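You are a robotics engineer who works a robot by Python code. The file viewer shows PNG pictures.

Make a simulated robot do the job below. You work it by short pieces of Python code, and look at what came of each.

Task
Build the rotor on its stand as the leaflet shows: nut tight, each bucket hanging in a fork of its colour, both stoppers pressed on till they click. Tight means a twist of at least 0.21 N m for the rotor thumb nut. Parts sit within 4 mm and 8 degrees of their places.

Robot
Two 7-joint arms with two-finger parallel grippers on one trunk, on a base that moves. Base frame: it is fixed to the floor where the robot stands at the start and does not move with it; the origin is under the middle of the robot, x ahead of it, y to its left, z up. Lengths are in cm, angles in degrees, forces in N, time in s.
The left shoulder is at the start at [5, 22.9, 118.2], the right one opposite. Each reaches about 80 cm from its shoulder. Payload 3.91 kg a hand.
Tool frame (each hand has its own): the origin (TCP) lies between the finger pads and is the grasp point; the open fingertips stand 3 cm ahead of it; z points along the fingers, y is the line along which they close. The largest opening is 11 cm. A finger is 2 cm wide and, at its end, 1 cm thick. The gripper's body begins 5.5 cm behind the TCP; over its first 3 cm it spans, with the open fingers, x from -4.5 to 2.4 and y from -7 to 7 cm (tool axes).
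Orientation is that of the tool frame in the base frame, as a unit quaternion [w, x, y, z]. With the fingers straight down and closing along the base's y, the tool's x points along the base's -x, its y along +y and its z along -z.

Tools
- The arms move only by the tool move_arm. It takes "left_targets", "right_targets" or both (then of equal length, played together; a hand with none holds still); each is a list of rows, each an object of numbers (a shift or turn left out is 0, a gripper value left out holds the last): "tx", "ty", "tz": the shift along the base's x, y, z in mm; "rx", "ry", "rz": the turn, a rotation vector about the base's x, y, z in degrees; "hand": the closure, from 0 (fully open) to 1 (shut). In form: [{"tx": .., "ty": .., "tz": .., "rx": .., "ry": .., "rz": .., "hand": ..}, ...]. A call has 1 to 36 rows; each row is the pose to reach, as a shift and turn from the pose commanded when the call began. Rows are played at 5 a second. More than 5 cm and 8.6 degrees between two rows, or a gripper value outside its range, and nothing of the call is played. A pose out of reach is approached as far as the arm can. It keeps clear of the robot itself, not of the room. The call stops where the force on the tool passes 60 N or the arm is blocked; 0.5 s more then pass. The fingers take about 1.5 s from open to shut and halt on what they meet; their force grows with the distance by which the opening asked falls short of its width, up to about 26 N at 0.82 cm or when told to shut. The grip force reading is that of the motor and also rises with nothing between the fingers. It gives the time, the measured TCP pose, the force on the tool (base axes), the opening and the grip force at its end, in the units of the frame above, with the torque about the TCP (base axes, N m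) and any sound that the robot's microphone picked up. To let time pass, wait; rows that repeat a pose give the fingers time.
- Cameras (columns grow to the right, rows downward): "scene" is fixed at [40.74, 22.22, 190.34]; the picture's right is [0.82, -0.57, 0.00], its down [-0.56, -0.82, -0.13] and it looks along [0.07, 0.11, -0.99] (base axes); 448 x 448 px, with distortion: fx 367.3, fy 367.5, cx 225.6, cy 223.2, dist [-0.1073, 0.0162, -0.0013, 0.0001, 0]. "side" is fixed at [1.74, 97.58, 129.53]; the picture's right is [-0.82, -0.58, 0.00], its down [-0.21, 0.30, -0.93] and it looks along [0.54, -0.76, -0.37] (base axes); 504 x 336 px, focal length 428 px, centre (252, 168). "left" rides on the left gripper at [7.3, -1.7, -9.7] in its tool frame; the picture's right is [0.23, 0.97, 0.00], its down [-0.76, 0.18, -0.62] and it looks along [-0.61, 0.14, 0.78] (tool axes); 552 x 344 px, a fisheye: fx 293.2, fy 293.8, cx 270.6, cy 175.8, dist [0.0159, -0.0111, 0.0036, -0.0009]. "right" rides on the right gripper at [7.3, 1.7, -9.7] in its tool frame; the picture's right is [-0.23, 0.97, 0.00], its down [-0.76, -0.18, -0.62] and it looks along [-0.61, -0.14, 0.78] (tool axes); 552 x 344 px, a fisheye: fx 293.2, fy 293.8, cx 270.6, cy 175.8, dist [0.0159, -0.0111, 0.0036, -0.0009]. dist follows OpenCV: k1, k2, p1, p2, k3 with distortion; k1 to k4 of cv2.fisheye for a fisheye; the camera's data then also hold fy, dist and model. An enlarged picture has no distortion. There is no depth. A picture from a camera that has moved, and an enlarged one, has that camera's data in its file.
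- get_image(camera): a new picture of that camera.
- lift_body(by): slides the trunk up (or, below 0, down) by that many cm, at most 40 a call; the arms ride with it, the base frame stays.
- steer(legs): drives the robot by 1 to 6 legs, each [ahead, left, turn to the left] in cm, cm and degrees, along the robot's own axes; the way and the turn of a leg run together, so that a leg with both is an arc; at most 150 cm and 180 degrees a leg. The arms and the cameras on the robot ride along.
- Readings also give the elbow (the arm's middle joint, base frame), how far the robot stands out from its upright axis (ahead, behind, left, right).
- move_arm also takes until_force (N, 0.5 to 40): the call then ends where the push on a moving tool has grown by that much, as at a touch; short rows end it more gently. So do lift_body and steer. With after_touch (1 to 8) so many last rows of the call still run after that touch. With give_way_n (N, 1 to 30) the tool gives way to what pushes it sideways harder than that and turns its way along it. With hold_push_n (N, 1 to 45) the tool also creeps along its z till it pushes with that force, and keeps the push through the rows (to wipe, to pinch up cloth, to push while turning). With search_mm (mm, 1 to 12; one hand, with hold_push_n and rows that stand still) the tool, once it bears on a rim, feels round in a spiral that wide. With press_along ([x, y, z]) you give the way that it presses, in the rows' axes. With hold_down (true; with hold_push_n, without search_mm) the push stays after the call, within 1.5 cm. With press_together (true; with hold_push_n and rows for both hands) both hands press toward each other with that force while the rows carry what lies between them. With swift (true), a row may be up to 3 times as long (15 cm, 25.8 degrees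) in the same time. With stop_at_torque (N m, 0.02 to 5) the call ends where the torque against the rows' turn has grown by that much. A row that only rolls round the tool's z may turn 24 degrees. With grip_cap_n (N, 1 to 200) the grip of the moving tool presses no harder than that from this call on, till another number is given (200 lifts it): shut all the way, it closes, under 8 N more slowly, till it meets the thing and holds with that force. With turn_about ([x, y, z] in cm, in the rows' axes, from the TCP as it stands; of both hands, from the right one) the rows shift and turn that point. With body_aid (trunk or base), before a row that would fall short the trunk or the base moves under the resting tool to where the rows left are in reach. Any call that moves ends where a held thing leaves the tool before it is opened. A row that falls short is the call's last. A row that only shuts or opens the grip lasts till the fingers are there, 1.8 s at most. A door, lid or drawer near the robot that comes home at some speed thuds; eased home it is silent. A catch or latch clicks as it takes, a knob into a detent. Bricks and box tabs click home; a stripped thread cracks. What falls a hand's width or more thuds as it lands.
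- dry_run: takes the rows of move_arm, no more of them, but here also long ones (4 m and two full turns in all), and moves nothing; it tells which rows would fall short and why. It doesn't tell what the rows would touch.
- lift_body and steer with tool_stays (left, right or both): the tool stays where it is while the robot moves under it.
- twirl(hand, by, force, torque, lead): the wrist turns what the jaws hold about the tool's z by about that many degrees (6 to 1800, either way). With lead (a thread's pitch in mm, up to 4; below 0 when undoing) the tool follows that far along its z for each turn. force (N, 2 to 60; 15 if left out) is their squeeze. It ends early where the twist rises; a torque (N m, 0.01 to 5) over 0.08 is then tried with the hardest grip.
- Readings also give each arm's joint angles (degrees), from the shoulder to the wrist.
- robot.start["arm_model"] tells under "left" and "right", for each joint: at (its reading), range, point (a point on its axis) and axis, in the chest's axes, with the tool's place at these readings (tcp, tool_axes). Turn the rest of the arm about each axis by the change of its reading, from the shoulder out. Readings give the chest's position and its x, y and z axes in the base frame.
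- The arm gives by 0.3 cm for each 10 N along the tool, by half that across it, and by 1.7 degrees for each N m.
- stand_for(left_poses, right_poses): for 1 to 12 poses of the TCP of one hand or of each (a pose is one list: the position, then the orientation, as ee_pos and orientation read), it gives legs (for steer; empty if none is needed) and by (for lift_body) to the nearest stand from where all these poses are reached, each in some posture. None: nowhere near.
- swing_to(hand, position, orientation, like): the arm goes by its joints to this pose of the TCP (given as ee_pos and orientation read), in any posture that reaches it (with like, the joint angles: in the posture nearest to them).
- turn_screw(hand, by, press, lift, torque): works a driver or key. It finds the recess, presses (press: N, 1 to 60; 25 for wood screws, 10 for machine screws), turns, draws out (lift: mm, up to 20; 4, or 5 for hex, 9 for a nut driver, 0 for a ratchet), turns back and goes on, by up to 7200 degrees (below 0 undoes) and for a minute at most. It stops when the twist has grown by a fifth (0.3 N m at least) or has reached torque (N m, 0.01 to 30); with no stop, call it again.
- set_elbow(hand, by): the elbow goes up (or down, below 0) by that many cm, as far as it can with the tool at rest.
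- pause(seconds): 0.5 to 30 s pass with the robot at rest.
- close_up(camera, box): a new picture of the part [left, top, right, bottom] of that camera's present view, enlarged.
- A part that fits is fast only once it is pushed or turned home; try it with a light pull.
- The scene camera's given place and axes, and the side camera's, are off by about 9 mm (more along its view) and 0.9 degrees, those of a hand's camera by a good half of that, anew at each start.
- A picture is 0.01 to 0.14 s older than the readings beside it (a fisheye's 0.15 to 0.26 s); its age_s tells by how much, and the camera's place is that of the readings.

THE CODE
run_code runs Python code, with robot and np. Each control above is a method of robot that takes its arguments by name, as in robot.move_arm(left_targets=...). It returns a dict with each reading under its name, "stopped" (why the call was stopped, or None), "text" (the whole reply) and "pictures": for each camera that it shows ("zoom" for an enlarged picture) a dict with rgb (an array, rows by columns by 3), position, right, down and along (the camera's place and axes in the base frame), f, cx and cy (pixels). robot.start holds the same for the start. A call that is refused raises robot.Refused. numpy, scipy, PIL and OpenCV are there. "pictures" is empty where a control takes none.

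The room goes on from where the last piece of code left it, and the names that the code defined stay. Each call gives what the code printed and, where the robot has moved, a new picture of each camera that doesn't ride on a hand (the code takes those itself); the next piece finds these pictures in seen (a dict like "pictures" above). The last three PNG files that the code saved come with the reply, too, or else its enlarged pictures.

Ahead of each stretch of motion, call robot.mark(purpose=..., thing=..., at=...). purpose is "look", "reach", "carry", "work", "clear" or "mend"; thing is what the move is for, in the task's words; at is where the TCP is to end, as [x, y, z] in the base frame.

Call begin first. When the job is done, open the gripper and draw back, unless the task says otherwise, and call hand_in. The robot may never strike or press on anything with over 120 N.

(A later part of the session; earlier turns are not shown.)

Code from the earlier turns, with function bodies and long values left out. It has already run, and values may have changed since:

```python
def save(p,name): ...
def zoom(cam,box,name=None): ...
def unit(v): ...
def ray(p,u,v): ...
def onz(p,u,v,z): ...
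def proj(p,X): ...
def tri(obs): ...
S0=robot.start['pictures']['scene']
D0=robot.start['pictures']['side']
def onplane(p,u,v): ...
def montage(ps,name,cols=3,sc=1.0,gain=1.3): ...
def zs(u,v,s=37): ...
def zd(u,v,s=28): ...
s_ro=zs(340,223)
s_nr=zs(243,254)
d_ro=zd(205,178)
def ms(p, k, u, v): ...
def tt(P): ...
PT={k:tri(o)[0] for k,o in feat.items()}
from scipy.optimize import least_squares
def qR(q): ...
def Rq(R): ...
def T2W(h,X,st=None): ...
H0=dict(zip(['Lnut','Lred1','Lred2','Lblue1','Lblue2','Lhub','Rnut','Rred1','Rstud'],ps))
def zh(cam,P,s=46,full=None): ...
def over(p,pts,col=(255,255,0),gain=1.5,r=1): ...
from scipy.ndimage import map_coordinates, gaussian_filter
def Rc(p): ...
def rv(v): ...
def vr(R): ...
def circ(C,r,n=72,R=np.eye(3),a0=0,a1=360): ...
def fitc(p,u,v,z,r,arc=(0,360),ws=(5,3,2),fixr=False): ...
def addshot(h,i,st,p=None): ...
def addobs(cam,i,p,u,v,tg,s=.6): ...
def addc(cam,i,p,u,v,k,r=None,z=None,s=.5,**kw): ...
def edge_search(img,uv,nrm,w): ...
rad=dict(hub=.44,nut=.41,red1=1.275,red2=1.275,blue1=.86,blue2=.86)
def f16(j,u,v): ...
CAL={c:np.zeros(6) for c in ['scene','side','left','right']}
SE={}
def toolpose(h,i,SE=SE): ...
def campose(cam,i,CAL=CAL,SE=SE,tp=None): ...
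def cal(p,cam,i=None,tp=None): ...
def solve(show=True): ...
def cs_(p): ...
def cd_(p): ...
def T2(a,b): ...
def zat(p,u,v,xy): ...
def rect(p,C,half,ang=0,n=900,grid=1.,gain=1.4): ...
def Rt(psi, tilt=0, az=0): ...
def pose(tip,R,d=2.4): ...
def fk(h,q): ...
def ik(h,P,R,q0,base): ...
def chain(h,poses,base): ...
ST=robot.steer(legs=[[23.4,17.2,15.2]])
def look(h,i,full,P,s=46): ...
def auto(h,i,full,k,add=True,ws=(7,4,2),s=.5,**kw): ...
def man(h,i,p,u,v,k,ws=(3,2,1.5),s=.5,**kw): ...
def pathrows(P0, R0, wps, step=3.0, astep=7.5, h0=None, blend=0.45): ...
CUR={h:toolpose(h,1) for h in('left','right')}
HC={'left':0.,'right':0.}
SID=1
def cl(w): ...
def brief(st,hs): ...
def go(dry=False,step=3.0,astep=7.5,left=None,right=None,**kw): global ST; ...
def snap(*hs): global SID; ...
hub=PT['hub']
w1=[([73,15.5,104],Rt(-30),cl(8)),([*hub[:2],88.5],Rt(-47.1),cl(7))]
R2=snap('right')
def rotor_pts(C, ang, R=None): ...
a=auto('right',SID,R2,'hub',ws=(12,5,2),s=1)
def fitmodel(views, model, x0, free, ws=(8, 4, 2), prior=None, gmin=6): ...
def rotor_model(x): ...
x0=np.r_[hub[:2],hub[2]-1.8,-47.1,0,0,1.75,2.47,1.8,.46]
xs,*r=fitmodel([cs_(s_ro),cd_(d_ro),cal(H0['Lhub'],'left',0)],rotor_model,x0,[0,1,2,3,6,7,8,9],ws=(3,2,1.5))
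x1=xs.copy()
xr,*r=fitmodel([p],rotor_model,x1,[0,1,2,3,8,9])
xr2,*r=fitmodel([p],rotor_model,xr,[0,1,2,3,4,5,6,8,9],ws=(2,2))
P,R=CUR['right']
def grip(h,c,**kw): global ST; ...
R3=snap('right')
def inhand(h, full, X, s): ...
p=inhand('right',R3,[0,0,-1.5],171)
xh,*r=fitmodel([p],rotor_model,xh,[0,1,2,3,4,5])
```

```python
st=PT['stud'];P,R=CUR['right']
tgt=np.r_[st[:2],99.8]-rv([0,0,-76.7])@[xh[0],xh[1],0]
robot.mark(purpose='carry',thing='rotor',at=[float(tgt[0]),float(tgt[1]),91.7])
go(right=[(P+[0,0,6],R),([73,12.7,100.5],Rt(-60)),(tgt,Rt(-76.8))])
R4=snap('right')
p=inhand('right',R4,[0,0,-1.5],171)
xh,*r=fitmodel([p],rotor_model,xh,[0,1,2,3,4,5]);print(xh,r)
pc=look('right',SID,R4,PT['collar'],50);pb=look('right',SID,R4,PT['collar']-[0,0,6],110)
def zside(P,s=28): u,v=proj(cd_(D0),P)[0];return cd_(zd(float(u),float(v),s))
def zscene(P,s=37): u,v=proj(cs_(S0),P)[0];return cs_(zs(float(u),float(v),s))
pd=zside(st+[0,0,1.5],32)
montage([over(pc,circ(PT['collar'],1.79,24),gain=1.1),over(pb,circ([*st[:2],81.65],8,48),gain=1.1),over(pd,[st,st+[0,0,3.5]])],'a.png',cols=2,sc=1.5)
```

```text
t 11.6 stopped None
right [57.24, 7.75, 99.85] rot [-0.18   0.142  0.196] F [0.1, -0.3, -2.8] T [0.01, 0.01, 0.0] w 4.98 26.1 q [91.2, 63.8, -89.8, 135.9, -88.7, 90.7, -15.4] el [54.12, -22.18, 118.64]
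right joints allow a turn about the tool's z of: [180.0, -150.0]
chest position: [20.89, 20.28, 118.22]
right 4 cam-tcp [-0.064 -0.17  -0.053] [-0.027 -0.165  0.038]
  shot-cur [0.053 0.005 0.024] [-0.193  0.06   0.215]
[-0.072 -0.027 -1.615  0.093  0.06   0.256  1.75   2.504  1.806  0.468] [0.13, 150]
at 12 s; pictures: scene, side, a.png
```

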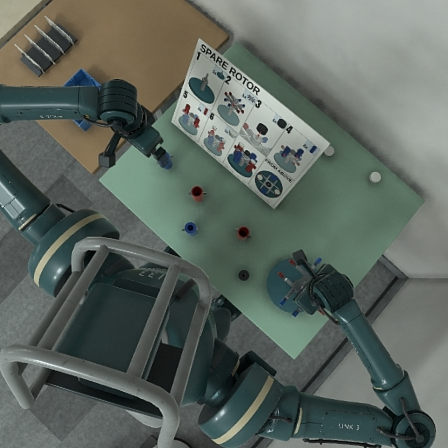

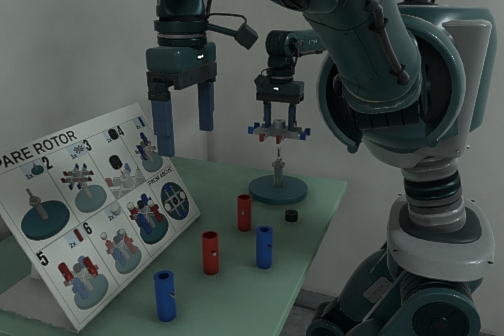

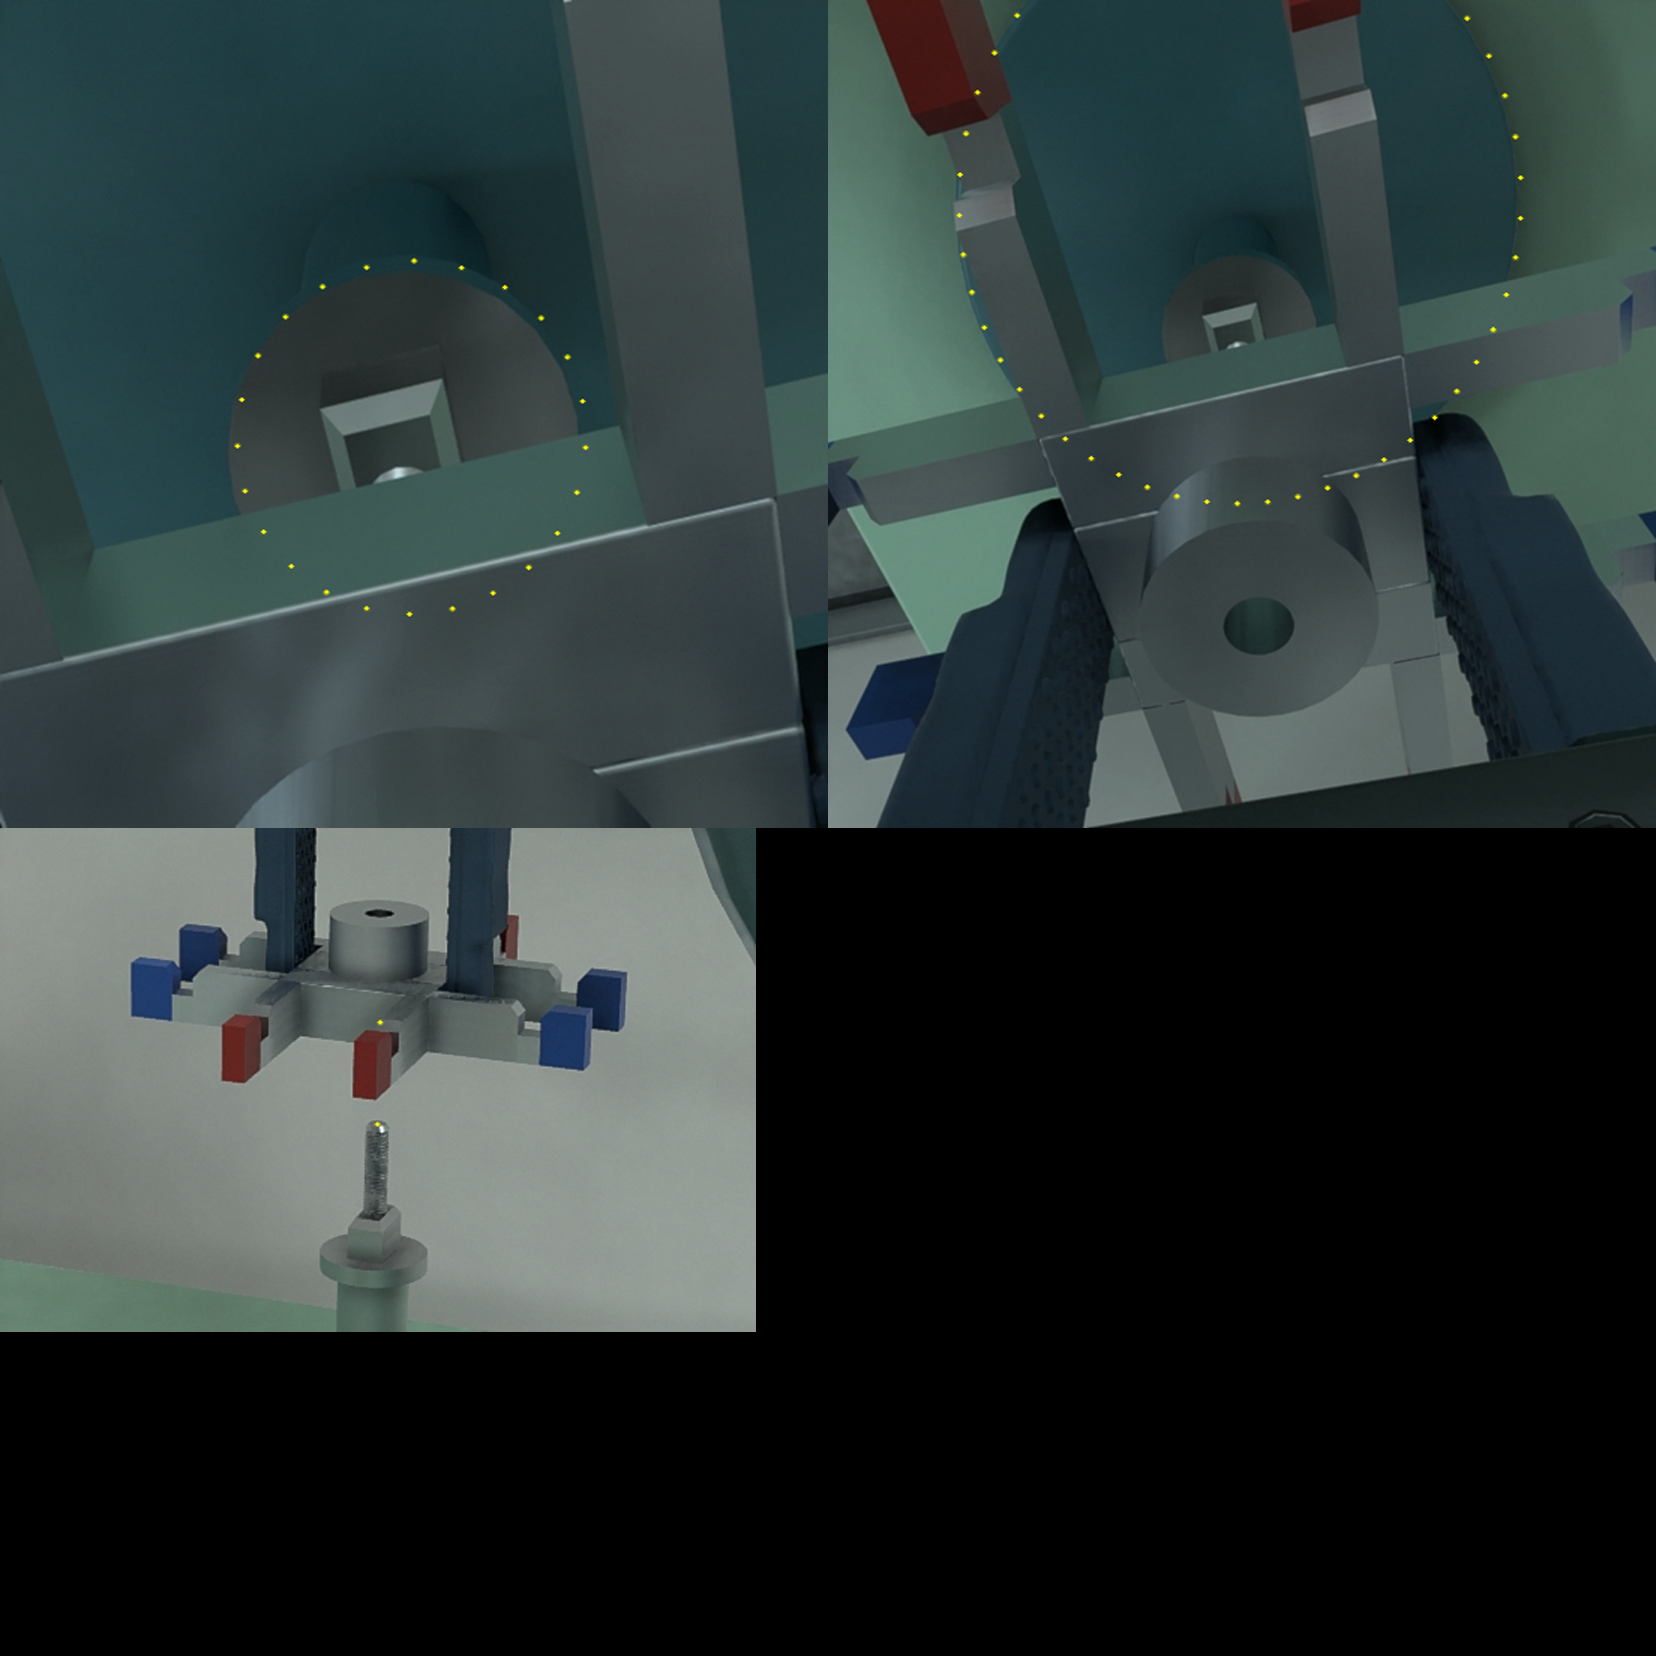

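```python
man('right',SID,pc,403/1.5,446/1.5,'collar',arc=(5,195),ws=(4,2,1.5))
hubT=Rt(0).T@(xh[:3]+[0,0,1.8])
P,R=toolpose('right',SID);Hw=P+R@hubT
c,x,e=fitc(pd,379.5/1.5,(913.5-828)/1.5,Hw[2],1.59,ws=(2,1.5));print(c,proj(pd,Hw),x,e)
addobs('side',0,pd,*c,('tool','right',SID,hubT),.5)
solve(False);print(CAL,SE['right',SID])
P,R=toolpose('right',SID);Hw=P+R@hubT;print('hub',Hw,'stud',PT['stud'],'collar',PT['collar'])
psn=zscene(Hw)
x=xh.copy();x[:3]=Hw-[0,0,1.8];x[3:6]=[-76.5,0,0]
x,*r=fitmodel([psn,cd_(pd)],rotor_model,x,[0,1,2,3],ws=(3,2,1.5));print('fixed cams',x,r)
pc=cal(pc,'right',SID)
for zz,(a,b) in [(89.7,((344,435),(430,415))),(89.45,((320,408.5),(443,379)))]:
    A=onz(pc,(a[0]+.5)/1.5-.5,(a[1]+.5)/1.5-.5,zz);B=onz(pc,(b[0]+.5)/1.5-.5,(b[1]+.5)/1.5-.5,zz);print(np.degrees(np.arctan2(*(B-A)[1::-1]))-90,np.linalg.norm(B-A),rv([0,0,76.7])@((A+B)/2-PT['stud']))
montage([over(psn,rotor_model(x)[0],gain=1.1,r=.5)],'a.png',cols=1,sc=1.6)
```

```text
right collar d [-0.09  0.07] r 1.767 e 0.28
[252.51   56.572] [[254.069  55.864]] [57.159  7.881  1.604] 0.09736401115585867
{'scene': array([ 0.027, -0.977,  1.388, -0.018,  0.849, -0.4  ]), 'side': array([-0.2  ,  0.263,  0.589, -0.361, -0.065, -0.108]), 'left': array([ 0.479, -0.501,  0.643,  0.579, -0.171,  0.084]), 'right': array([-0.446,  0.533, -0.244,  0.126,  0.222,  0.226])} [ 0.089 -0.062 -0.018 -0.047  0.01   0.001]
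hub [57.255  7.667 99.991] stud [57.109  7.73  92.873] collar [57.113  7.73  88.352]
fixed cams [ 57.253   7.671  98.186 -76.31    0.      0.      1.75    2.504   1.806   0.468] [0.21, 195]
-76.88375965984699 0.8430804608616356 [-0.602 -0.027 -3.173]
-76.61369003481362 1.2113008244614756 [-0.822 -0.031 -3.423]
at 12 s; pictures: a.png
```

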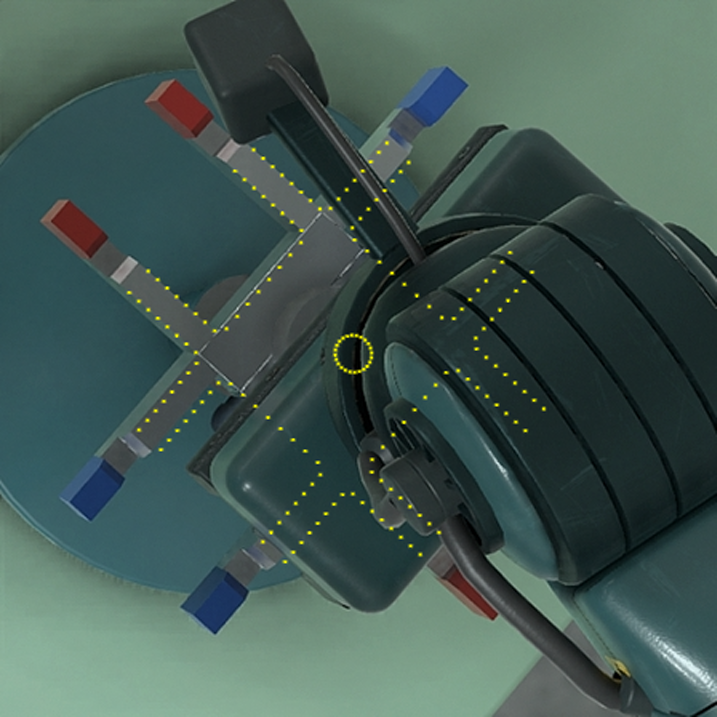

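```python
P,R=CUR['right'];Rn=rv([.15,-.1,-.35])@R;d=np.array([-.145,.06,0])
go(right=[(P+d+[0,0,-2],Rn),(P+d+[0,0,-8.15],Rn)],step=1.0,until_force=9)
pd=zside(st+[0,0,-2],26);R5=snap('right');p=inhand('right',R5,[0,0,-1],90)
montage([pd,p],'a.png',cols=2,sc=1.6,gain=1.6)
```

```text
t 15.2 stopped None
right [57.1, 7.68, 91.79] rot [-0.132 -0.061  0.063] F [2.3, -4.1, -0.3] T [-0.11, -0.09, 0.03] w 4.98 25.9 q [81.9, 62.9, -98.4, 134.4, -104.0, 81.6, -14.2] el [54.54, -21.73, 115.63]
right joints allow a turn about the tool's z of: [190.0, -160.0]
chest position: [20.91, 20.24, 118.24]
right 5 cam-tcp [-0.009 -0.042 -0.115] [-0.056 -0.265  0.034]
  shot-cur [ 0.085 -0.061  0.082] [-0.159 -0.193  0.08 ]
at 15 s; pictures: scene, side, a.png
```

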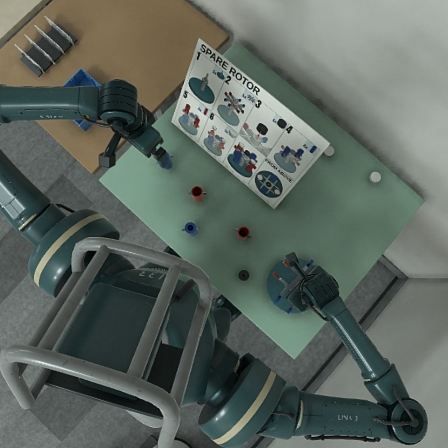

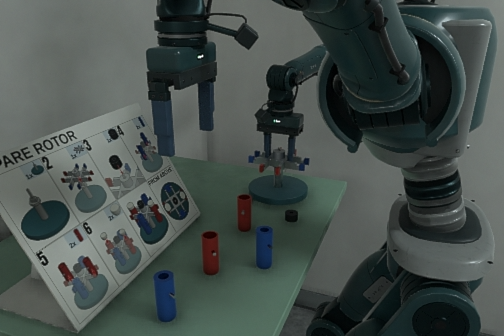

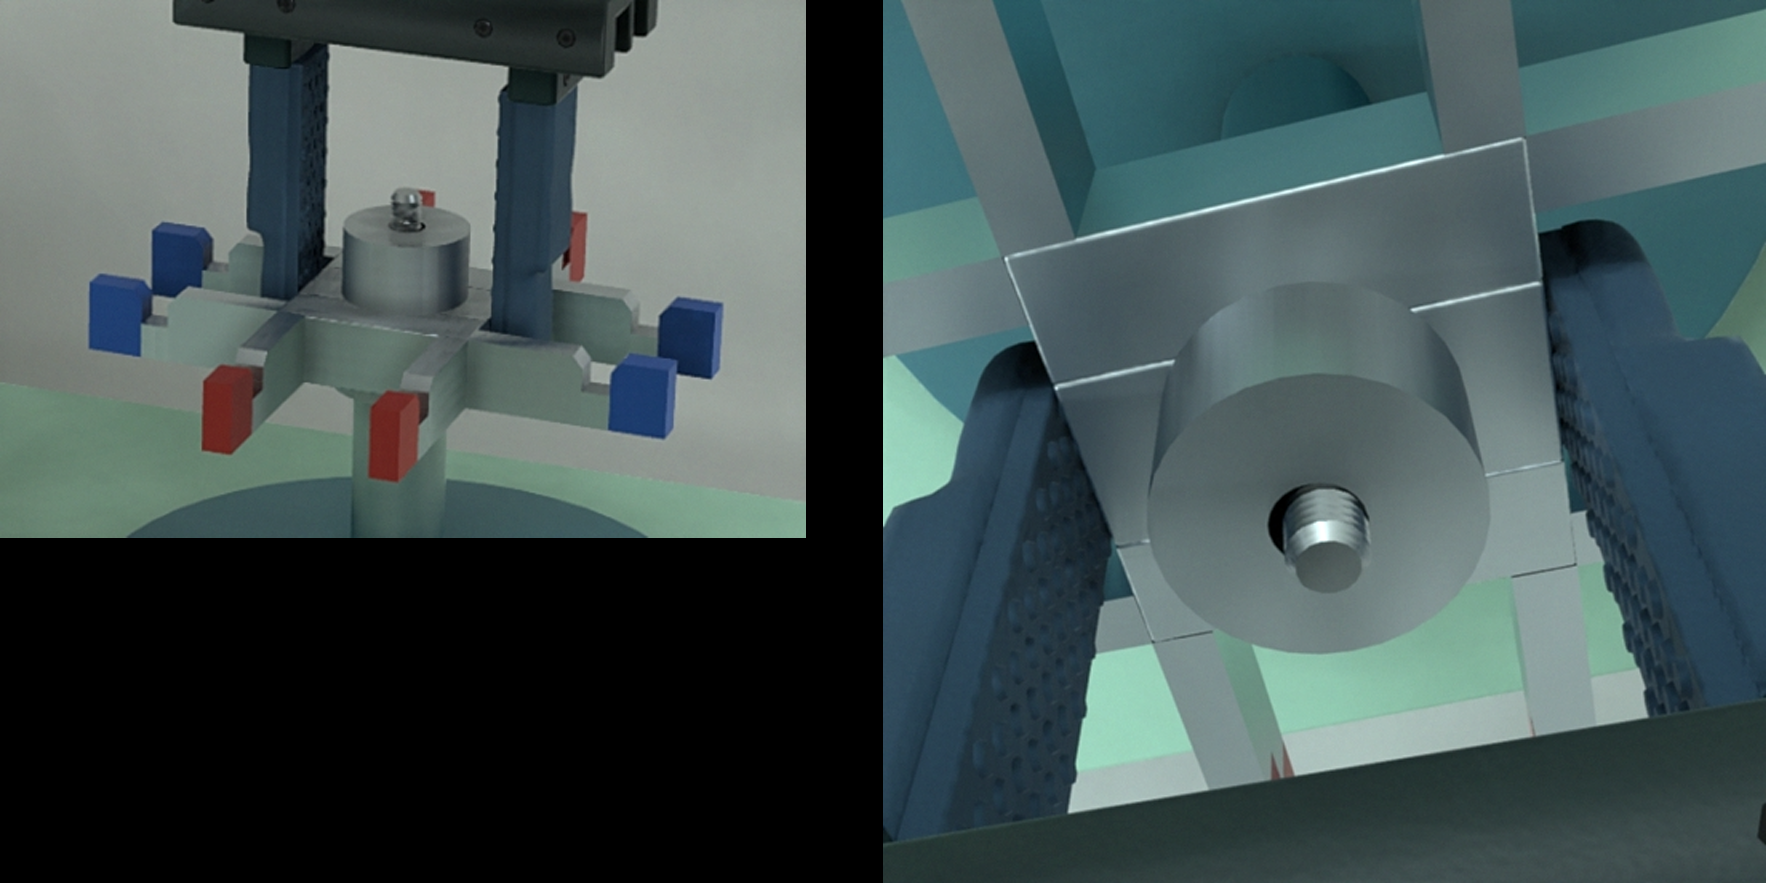

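```python
def poly_model(x): # top centre, yaw of a flat's normal, rx, ry, apothem, hole r
    R=rv([x[4],x[5],0])@rv([0,0,x[3]]);o=[];t=[]
    for k in range(12):
        Rk=rv([0,0,30*k])
        for y in np.linspace(-.32,.32,6): o.append(Rk@[x[6],y,0]);t.append(Rk[:,1])
    o+=list(circ([0,0,0],x[7],24));t+=list(circ([0,0,0],1,24,a0=90,a1=450))
    return x[:3]+np.array(o)@R.T,np.array(t)@R.T
vs=[cal(H0['Lnut'],'left',0),cal(H0['Rnut'],'right',0),cs_(s_nr)]
for a in(-90,-80,-70): print(fitmodel(vs,poly_model,np.r_[PT['nut'],a,0,0,1.545,.41],[0,1,2,3,6,7],ws=(3,2,1.5)))
xn=fitmodel(vs,poly_model,np.r_[PT['nut'],-80,0,0,1.545,.41],[0,1,2,3,6,7],ws=(3,2,1.5))[0]
# stud and hub in the hand's frame, for later
c,x,e=fitc(p,(1329-883)/1.6,567/1.6,1.08,.3,ws=(4,2,1.5));print('stud in hand',x,e)
P,R=CUR['right'];nut=PT['nut']
w=[(P+[0,0,7],R,cl(6.2)),([*nut[:2],98],Rt(xn[3]),cl(5)),([*nut[:2],87],Rt(xn[3])),([*nut[:2],83.4],Rt(xn[3]))]
go(dry=True,right=w)
montage([over(vs[0],poly_model(xn)[0],r=.5)],'a.png',cols=1)
```

```text
(array([ 46.629,  18.443,  81.694, -84.736,   0.   ,   0.   ,   1.549,   0.426]), 0.15, 263)
(array([ 46.629,  18.443,  81.694, -84.763,   0.   ,   0.   ,   1.549,   0.426]), 0.16, 263)
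(array([ 46.631,  18.444,  81.694, -75.387,   0.   ,   0.   ,   1.557,   0.428]), 0.32, 247)
stud in hand [-0.222  0.078  0.288] 0.1278372400460609
14 rows every row is in reach
at 15 s; pictures: scene, side, a.png
```

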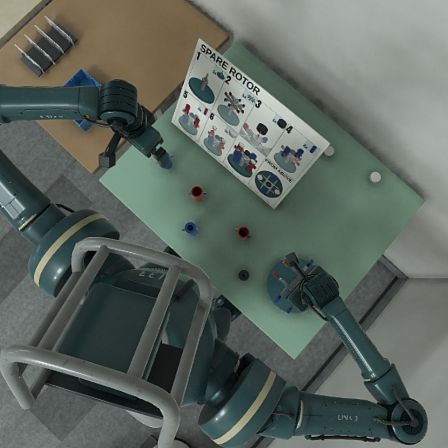

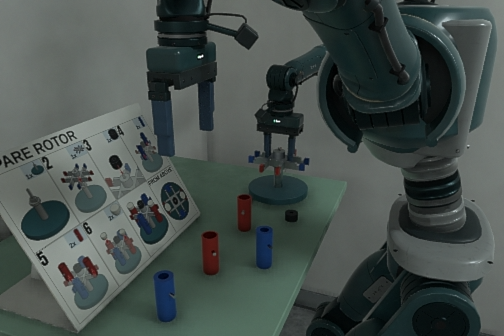

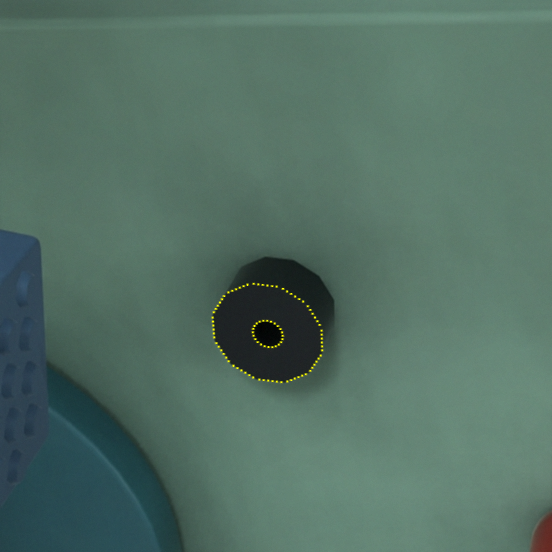

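```python
P,R=CUR['right']
robot.mark(purpose='clear',thing='rotor',at=[float(P[0]),float(P[1]),98.5])
grip('right',cl(6.2))
robot.mark(purpose='reach',thing='rotor thumb nut',at=[float(nut[0]),float(nut[1]),83.4])
go(right=[(P+[0,0,7.5],R),([*nut[:2],99],Rt(-84.8),cl(5)),([*nut[:2],86.5],Rt(-84.8))])
R6=snap('right')
p=inhand('right',R6,[0,0,-4.8],60)
x=xn.copy();x[:4]=[0,0,-4.85,0]
x,*r=fitmodel([p],poly_model,x,[0,1,2,3],ws=(20,10,4,2));print(x,r)
pd=zside(st+[0,0,-2],26)
xq=xh.copy();xq[:6]=[*st[:2],90.15,-76.7,0,0]
xq,*r=fitmodel([pd],rotor_model,xq,[0,2,3],ws=(3,2,1.5));print(xq,r)
montage([over(p,poly_model(x)[0],r=.7),over(pd,rotor_model(xq)[0],r=.4)],'a.png',cols=2,sc=1.6,gain=1)
```

```text
t 16.2 stopped None
right [57.11, 7.68, 91.79] rot [-0.132 -0.061  0.063] F [0.1, -1.1, -0.6] T [0.0, 0.01, 0.02] w 6.17 0.1 q [81.9, 63.0, -98.4, 134.4, -103.9, 81.6, -14.3] el [54.54, -21.73, 115.63]
right joints allow a turn about the tool's z of: [190.0, -160.0]
chest position: [20.89, 20.29, 118.24]
t 19.3 stopped None
right [46.68, 18.53, 86.44] rot [-0.162 -0.007  0.391] F [-0.2, 0.9, -0.3] T [0.02, 0.02, -0.03] w 5.13 0.1 q [75.7, 31.4, -107.9, 134.8, -116.7, 81.6, 27.7] el [61.33, -7.03, 110.83]
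right joints allow a turn about the tool's z of: [170.0, -220.0]
chest position: [20.88, 20.29, 118.27]
right 6 cam-tcp [ 0.015 -0.08  -0.156] [ 0.04  -0.101 -0.097]
  shot-cur [ 0.061  0.046 -0.138] [-0.142 -0.058  0.343]
[ 0.078 -0.123 -5.405 -0.118  0.     0.     1.549  0.426] [0.11, 95]
[ 57.103   7.726  90.193 -76.733   0.      0.      1.75    2.504   1.806   0.468] [0.32, 45]
at 19 s; pictures: scene, side, a.png
```

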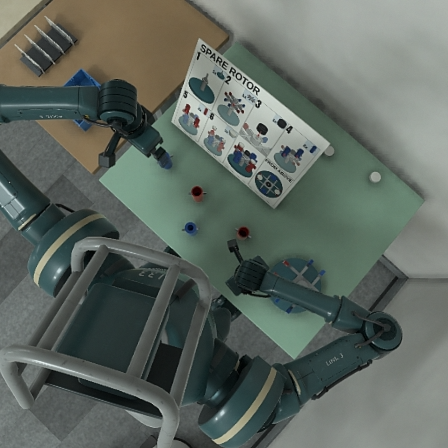

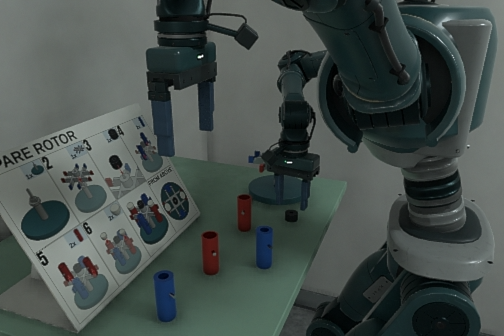

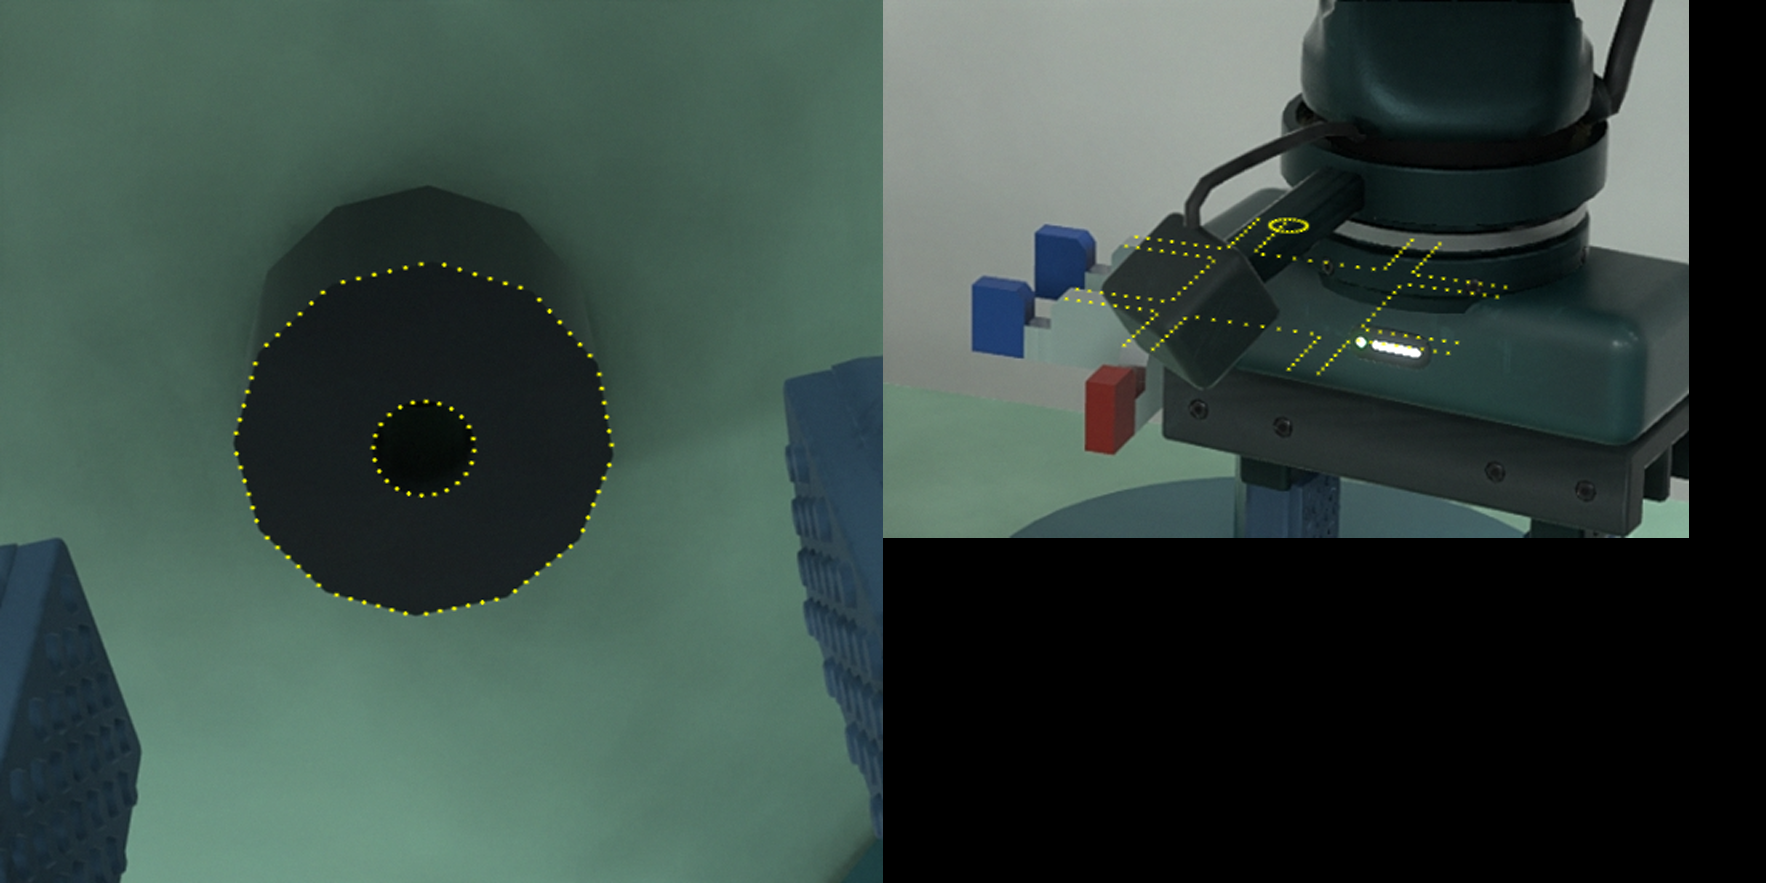

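```python
import time
R6b=robot.get_image(camera='right')['pictures']['right'];print(R6['position'],R6b['position'],R6['age_s'],R6b['age_s'])
p=inhand('right',R6b,[0,0,-4.8],60)
x,*r=fitmodel([p],poly_model,x,[0,1,2,3],ws=(20,10,4,2));print(x,r)
pd=zside(nut+[0,0,2],28);P,R=toolpose('right',SID)
montage([over(p,poly_model(x)[0],r=.7),over(pd,np.vstack([poly_model(xn)[0][::4],[P+R@[a*.97,b*2.6,3] for a in(-1,1) for b in(-1,1)]]),r=.6)],'a.png',cols=2,sc=1.6,gain=1)
```

```text
[47.67 25.9  95.97] [47.67 25.9  95.97] 0.217 0.217
[ 0.078 -0.123 -5.406 -0.178  0.     0.     1.549  0.426] [0.12, 96]
at 19 s; pictures: a.png
```

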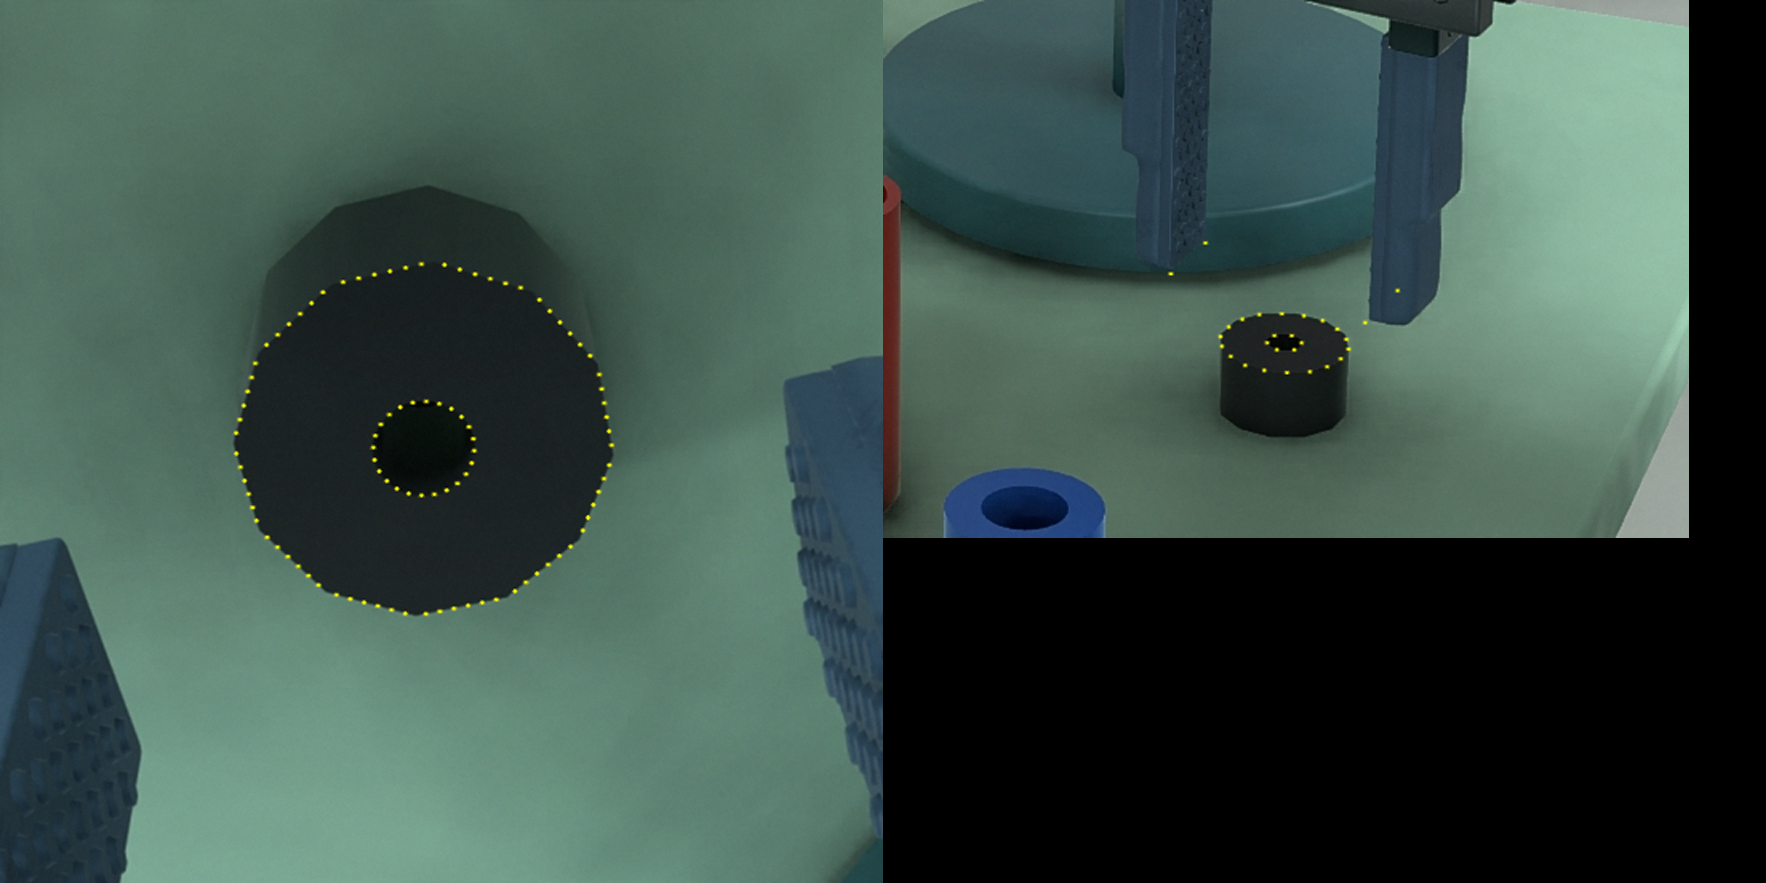

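```python
def rest(*hs):
    global ST
    ST=robot.pause(seconds=.5);brief(ST,hs);return snap(*hs)
R6=rest('right')
p=inhand('right',R6,[0,0,-4.8],60);x[:3]=[0,-.1,-4.8]
x,*r=fitmodel([p],poly_model,x,[0,1,2,3],ws=(20,10,4,2));print(x,r)
P,R=toolpose('right',SID);print('nut by hand',P+R@Rt(0).T@x[:3],nut)
pd=zside(nut+[0,0,2],28)
w_=ST['right_grip_width']/2+.05
montage([over(p,np.vstack([poly_model(x)[0],[[a*.97,b*w_,-3] for a in(-1,1) for b in(-1,1)]]),r=.7),over(pd,np.vstack([poly_model(xn)[0][::4],[P+R@[a*.97,b*w_,3] for a in(-1,1) for b in(-1,1)]]),r=.6)],'a.png',cols=2,sc=1.6,gain=1)
```

```text
t 19.8 stopped None
right [46.72, 18.36, 86.5] rot [-0.085  0.077  0.391] F [0.1, 0.0, 0.3] T [0.03, 0.0, -0.02] w 5.13 0.0 q [75.7, 31.4, -107.8, 134.9, -116.6, 81.6, 27.7] el [61.33, -7.03, 110.83]
chest position: [20.88, 20.29, 118.26]
right 7 cam-tcp [-0.05   0.079 -0.058] [-0.098 -0.189 -0.06 ]
  shot-cur [ 0.068 -0.044 -0.029] [-0.134 -0.017  0.361]
[ 0.039 -0.074 -4.857 -0.167  0.     0.     1.549  0.426] [0.1, 96]
nut by hand [46.627 18.343 81.614] [46.627 18.444 81.706]
at 20 s; pictures: scene, side, a.png
```

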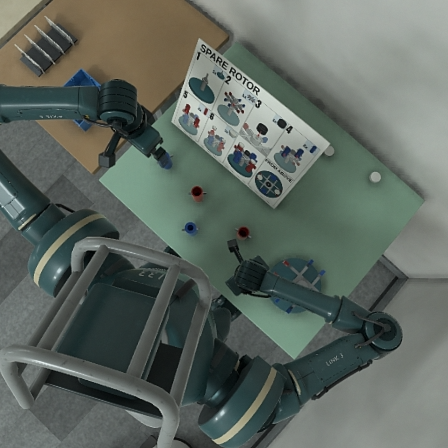

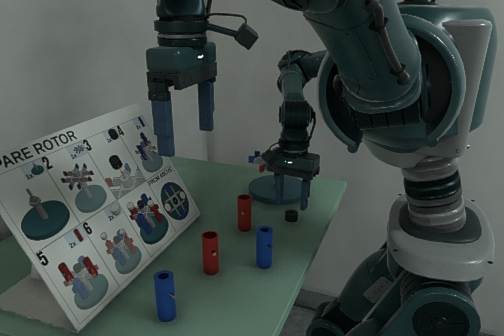

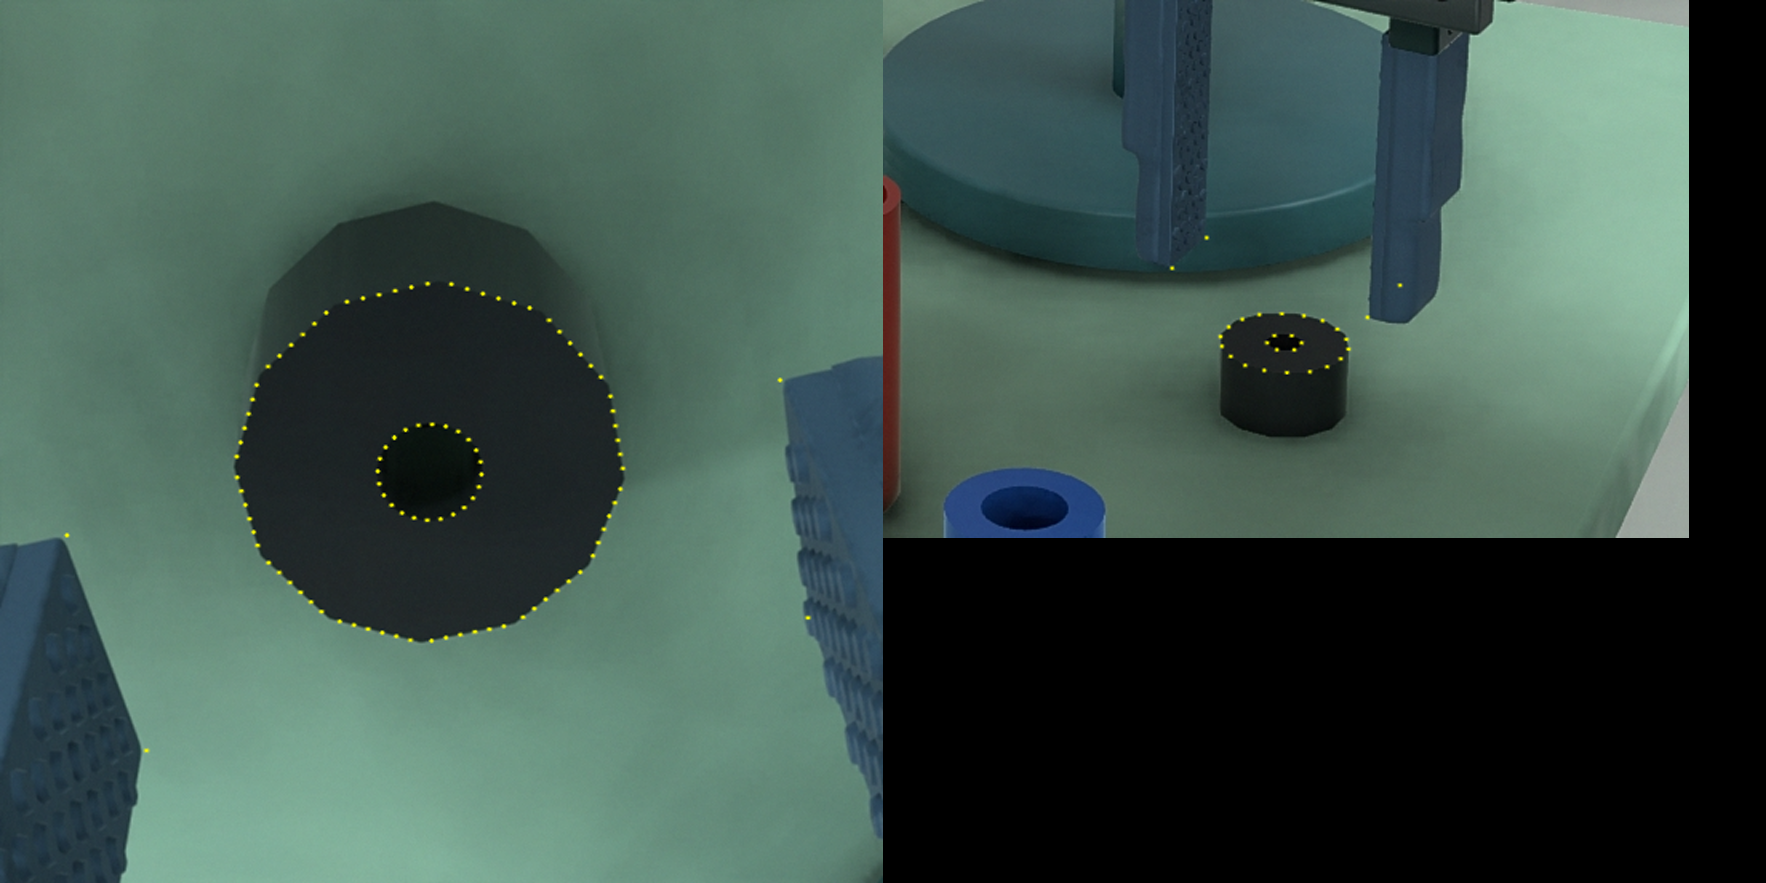

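```python
addobs('right',SID,p,*proj(p,x[:3])[0],'nut',1)
P,R=CUR['right'];R=rv([.12,0,-.2])@R
go(right=[(P+rv([0,0,-84.8])@[.02,-.05,-3.02],R)],step=1.6)
grip('right',1.)
P,R=CUR['right'];st=PT['stud']
robot.mark(purpose='carry',thing='rotor thumb nut',at=[float(st[0]),float(st[1]),96.2])
if 2.8<ST['right_grip_width']<3.3:
    go(right=[(P+[0,0,11],R),([50,15,100.5],Rt(-70)),([st[0]-.06,st[1]+.04,100.2],Rt(-47)),([st[0]-.06,st[1]+.04,98],Rt(-47))])
    R8=rest('right')
    p=inhand('right',R8,[0,0,-1.8],60);xg=x.copy();xg[:4]=[0,0,-1.8,0]
    xg,*r=fitmodel([p],poly_model,xg,[0,1,2,3],ws=(20,10,4,2));print(xg,r)
    print(fitmodel([p],poly_model,xg,[0,1,2,3,4,5],ws=(2,2)))
    p2=inhand('right',R8,[0,0,-7.8],120);xq=xh.copy();xq[:6]=[0,0,-7.85,-29.7,0,0]
    xq,*r=fitmodel([p2],rotor_model,xq,[0,1,2,3,4,5]);print(xq,r)
    pd=zside(st+[0,0,0],26)
    montage([over(p,poly_model(xg)[0],r=.7),over(p2,rotor_model(xq)[0],r=.7),over(pd,[st+[0,0,k] for k in range(5)],r=.6)],'a.png',cols=3,sc=1.2,gain=1)
```

```text
t 21.0 stopped None
right [46.56, 18.5, 83.7] rot [-0.282 -0.007  0.106] F [0.1, -0.7, 0.4] T [0.01, 0.0, 0.0] w 5.13 0.0 q [72.2, 30.8, -110.5, 131.6, -121.6, 79.5, 27.6] el [61.15, -7.03, 109.23]
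right joints allow a turn about the tool's z of: [180.0, -220.0]
chest position: [20.88, 20.28, 118.26]
t 21.8 stopped None
right [46.56, 18.53, 83.71] rot [-0.282 -0.007  0.106] F [-0.5, -0.7, 0.6] T [-0.04, 0.03, -0.01] w 3.04 25.7 q [72.2, 30.8, -110.5, 131.6, -121.6, 79.5, 27.6] el [61.15, -7.03, 109.23]
right joints allow a turn about the tool's z of: [180.0, -220.0]
chest position: [20.88, 20.29, 118.26]
t 24.6 stopped None
right [57.16, 7.72, 98.22] rot [-0.046 -0.105  0.076] F [-0.2, -0.1, -0.4] T [0.01, -0.02, -0.01] w 3.04 25.9 q [89.5, 63.8, -92.0, 136.3, -92.0, 88.4, -44.5] el [54.38, -21.99, 117.9]
right joints allow a turn about the tool's z of: [210.0, -120.0]
chest position: [20.88, 20.27, 118.26]
t 25.1 stopped None
right [57.12, 7.75, 98.25] rot [-0.046 -0.105  0.076] F [-0.4, -0.3, -0.6] T [-0.01, -0.01, 0.02] w 3.04 26.5 q [89.5, 63.8, -92.0, 136.4, -92.0, 88.4, -44.5] el [54.38, -21.99, 117.9]
chest position: [20.88, 20.29, 118.26]
right 8 cam-tcp [-0.105  0.094 -0.201] [ 0.199  0.006 -0.139]
  shot-cur [0.019 0.027 0.15 ] [ 0.054 -0.102  0.006]
[ 0.153 -0.016 -1.893  0.266  0.     0.     1.549  0.426] [0.19, 85]
(array([ 0.147, -0.015, -1.883,  0.251, -0.03 ,  0.114,  1.549,  0.426]), 0.17, 85)
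[  0.12   -0.075  -7.945 -30.012  -0.263   0.228   1.75    2.504   1.806   0.468] [0.08, 110]
at 25 s; pictures: scene, side, a.png
```

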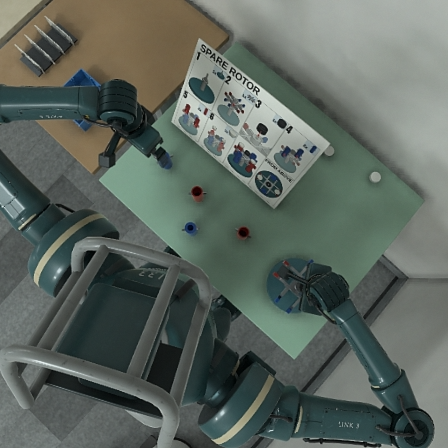

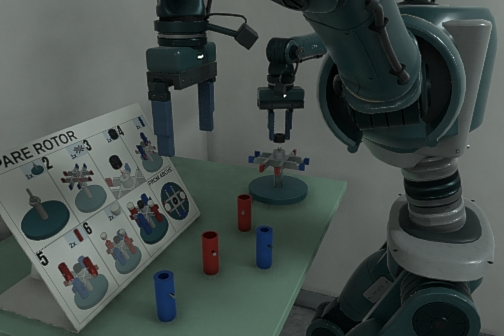

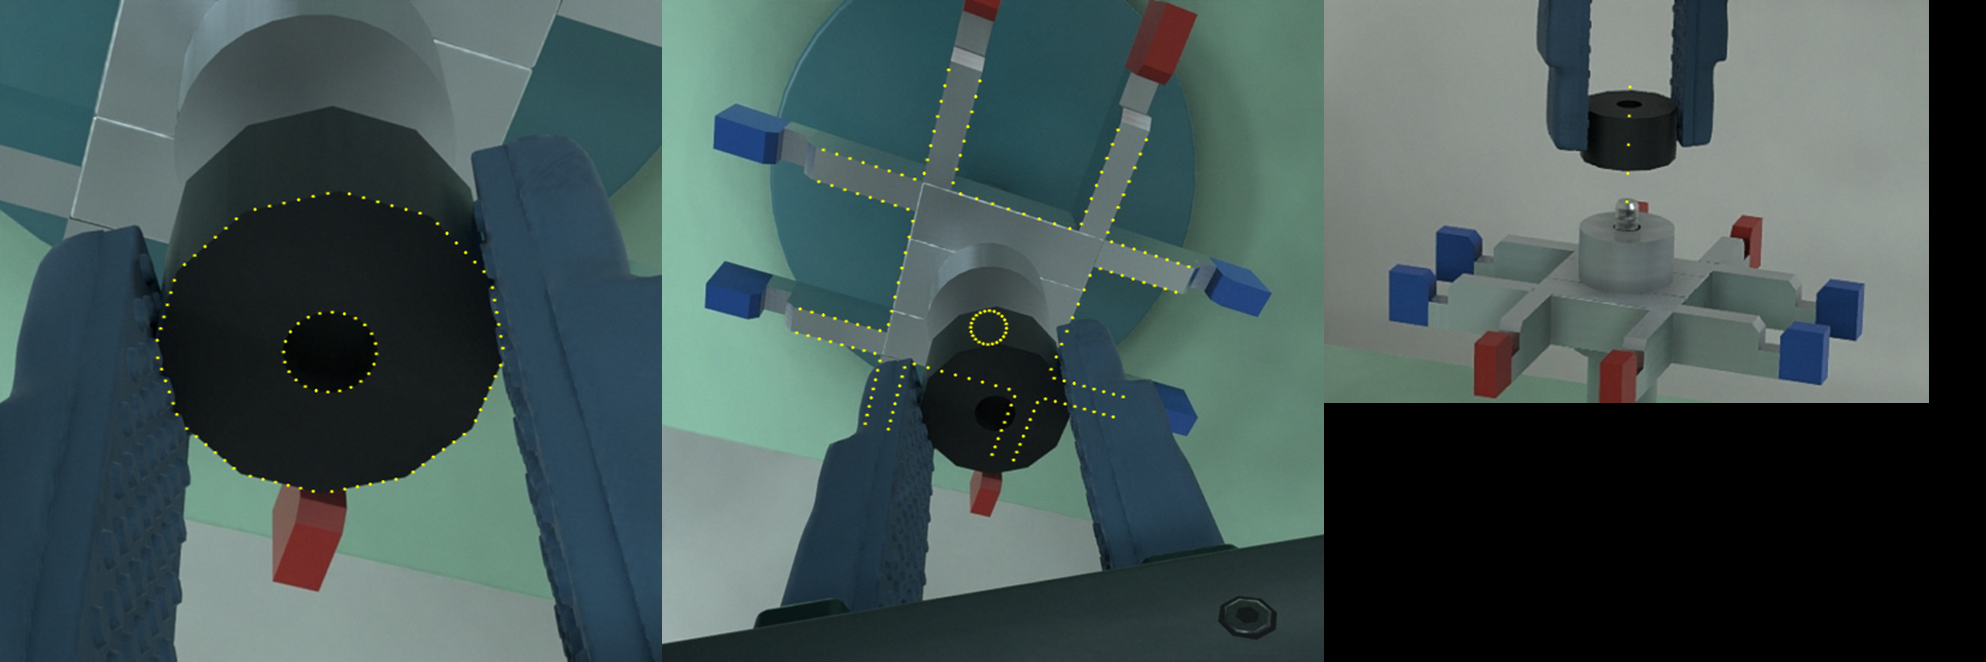

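```python
P,R=CUR['right'];P8=P.copy()
go(right=[(P+rv([0,0,-47])@[-.02,-.02,-2.15],R)],step=.3,until_force=3)
R9=rest('right')
p=inhand('right',R9,[0,0,-1.8],60)
xg,*r=fitmodel([p],poly_model,xg,[0,1,2,3],ws=(10,4,2));print(xg,r)
p2=inhand('right',R9,[0,0,-6],130);xq[2]=-6.2
xq,*r=fitmodel([p2],rotor_model,xq,[0,1,2,3,4,5]);print(xq,r)
pd=zside(st+[0,0,0],26)
montage([over(p,poly_model(xg)[0],r=.7),over(p2,rotor_model(xq)[0],r=.7),over(pd,[st+[0,0,k] for k in range(5)],r=.6)],'a.png',cols=3,sc=1.2,gain=1)
```

```text
t 27.4 stopped stopped in row 9 (right hand): the force on the tool changed by as much as was asked; the commanded pose now lies on the row's line, as far along as the tool got
right [57.16, 7.78, 96.11] rot [-0.046 -0.105  0.076] F [0.3, 0.5, -0.1] T [-0.04, 0.0, 0.01] w 3.04 26.3 q [86.7, 63.7, -93.7, 136.1, -95.9, 86.4, -44.5] el [54.34, -21.88, 117.12]
right joints allow a turn about the tool's z of: [210.0, -120.0]
chest position: [20.88, 20.29, 118.25]
stopped in row 9 (right hand): the force on the tool changed by as much as was asked; the commanded pose now lies on the row's line, as far along as the tool got
t 27.9 stopped None
right [57.16, 7.78, 96.11] rot [ 0.105 -0.046  0.   ] F [1.0, 2.3, -0.9] T [0.03, -0.04, 0.0] w 3.04 26.6 q [86.7, 63.8, -93.6, 136.2, -95.9, 86.4, -44.5] el [54.12, -21.84, 117.16]
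chest position: [20.9, 20.31, 118.25]
right 9 cam-tcp [-0.072 -0.063  0.046] [ 0.07  -0.009 -0.026]
  shot-cur [-0.036 -0.032  0.023] [ 0.14  -0.05  -0.013]
[ 0.151 -0.013 -1.894  0.37   0.     0.     1.549  0.426] [0.17, 85]
[  0.082  -0.035  -5.967 -29.958  -0.264   0.218   1.75    2.504   1.806   0.468] [0.1, 115]
at 28 s; pictures: scene, side, a.png
```

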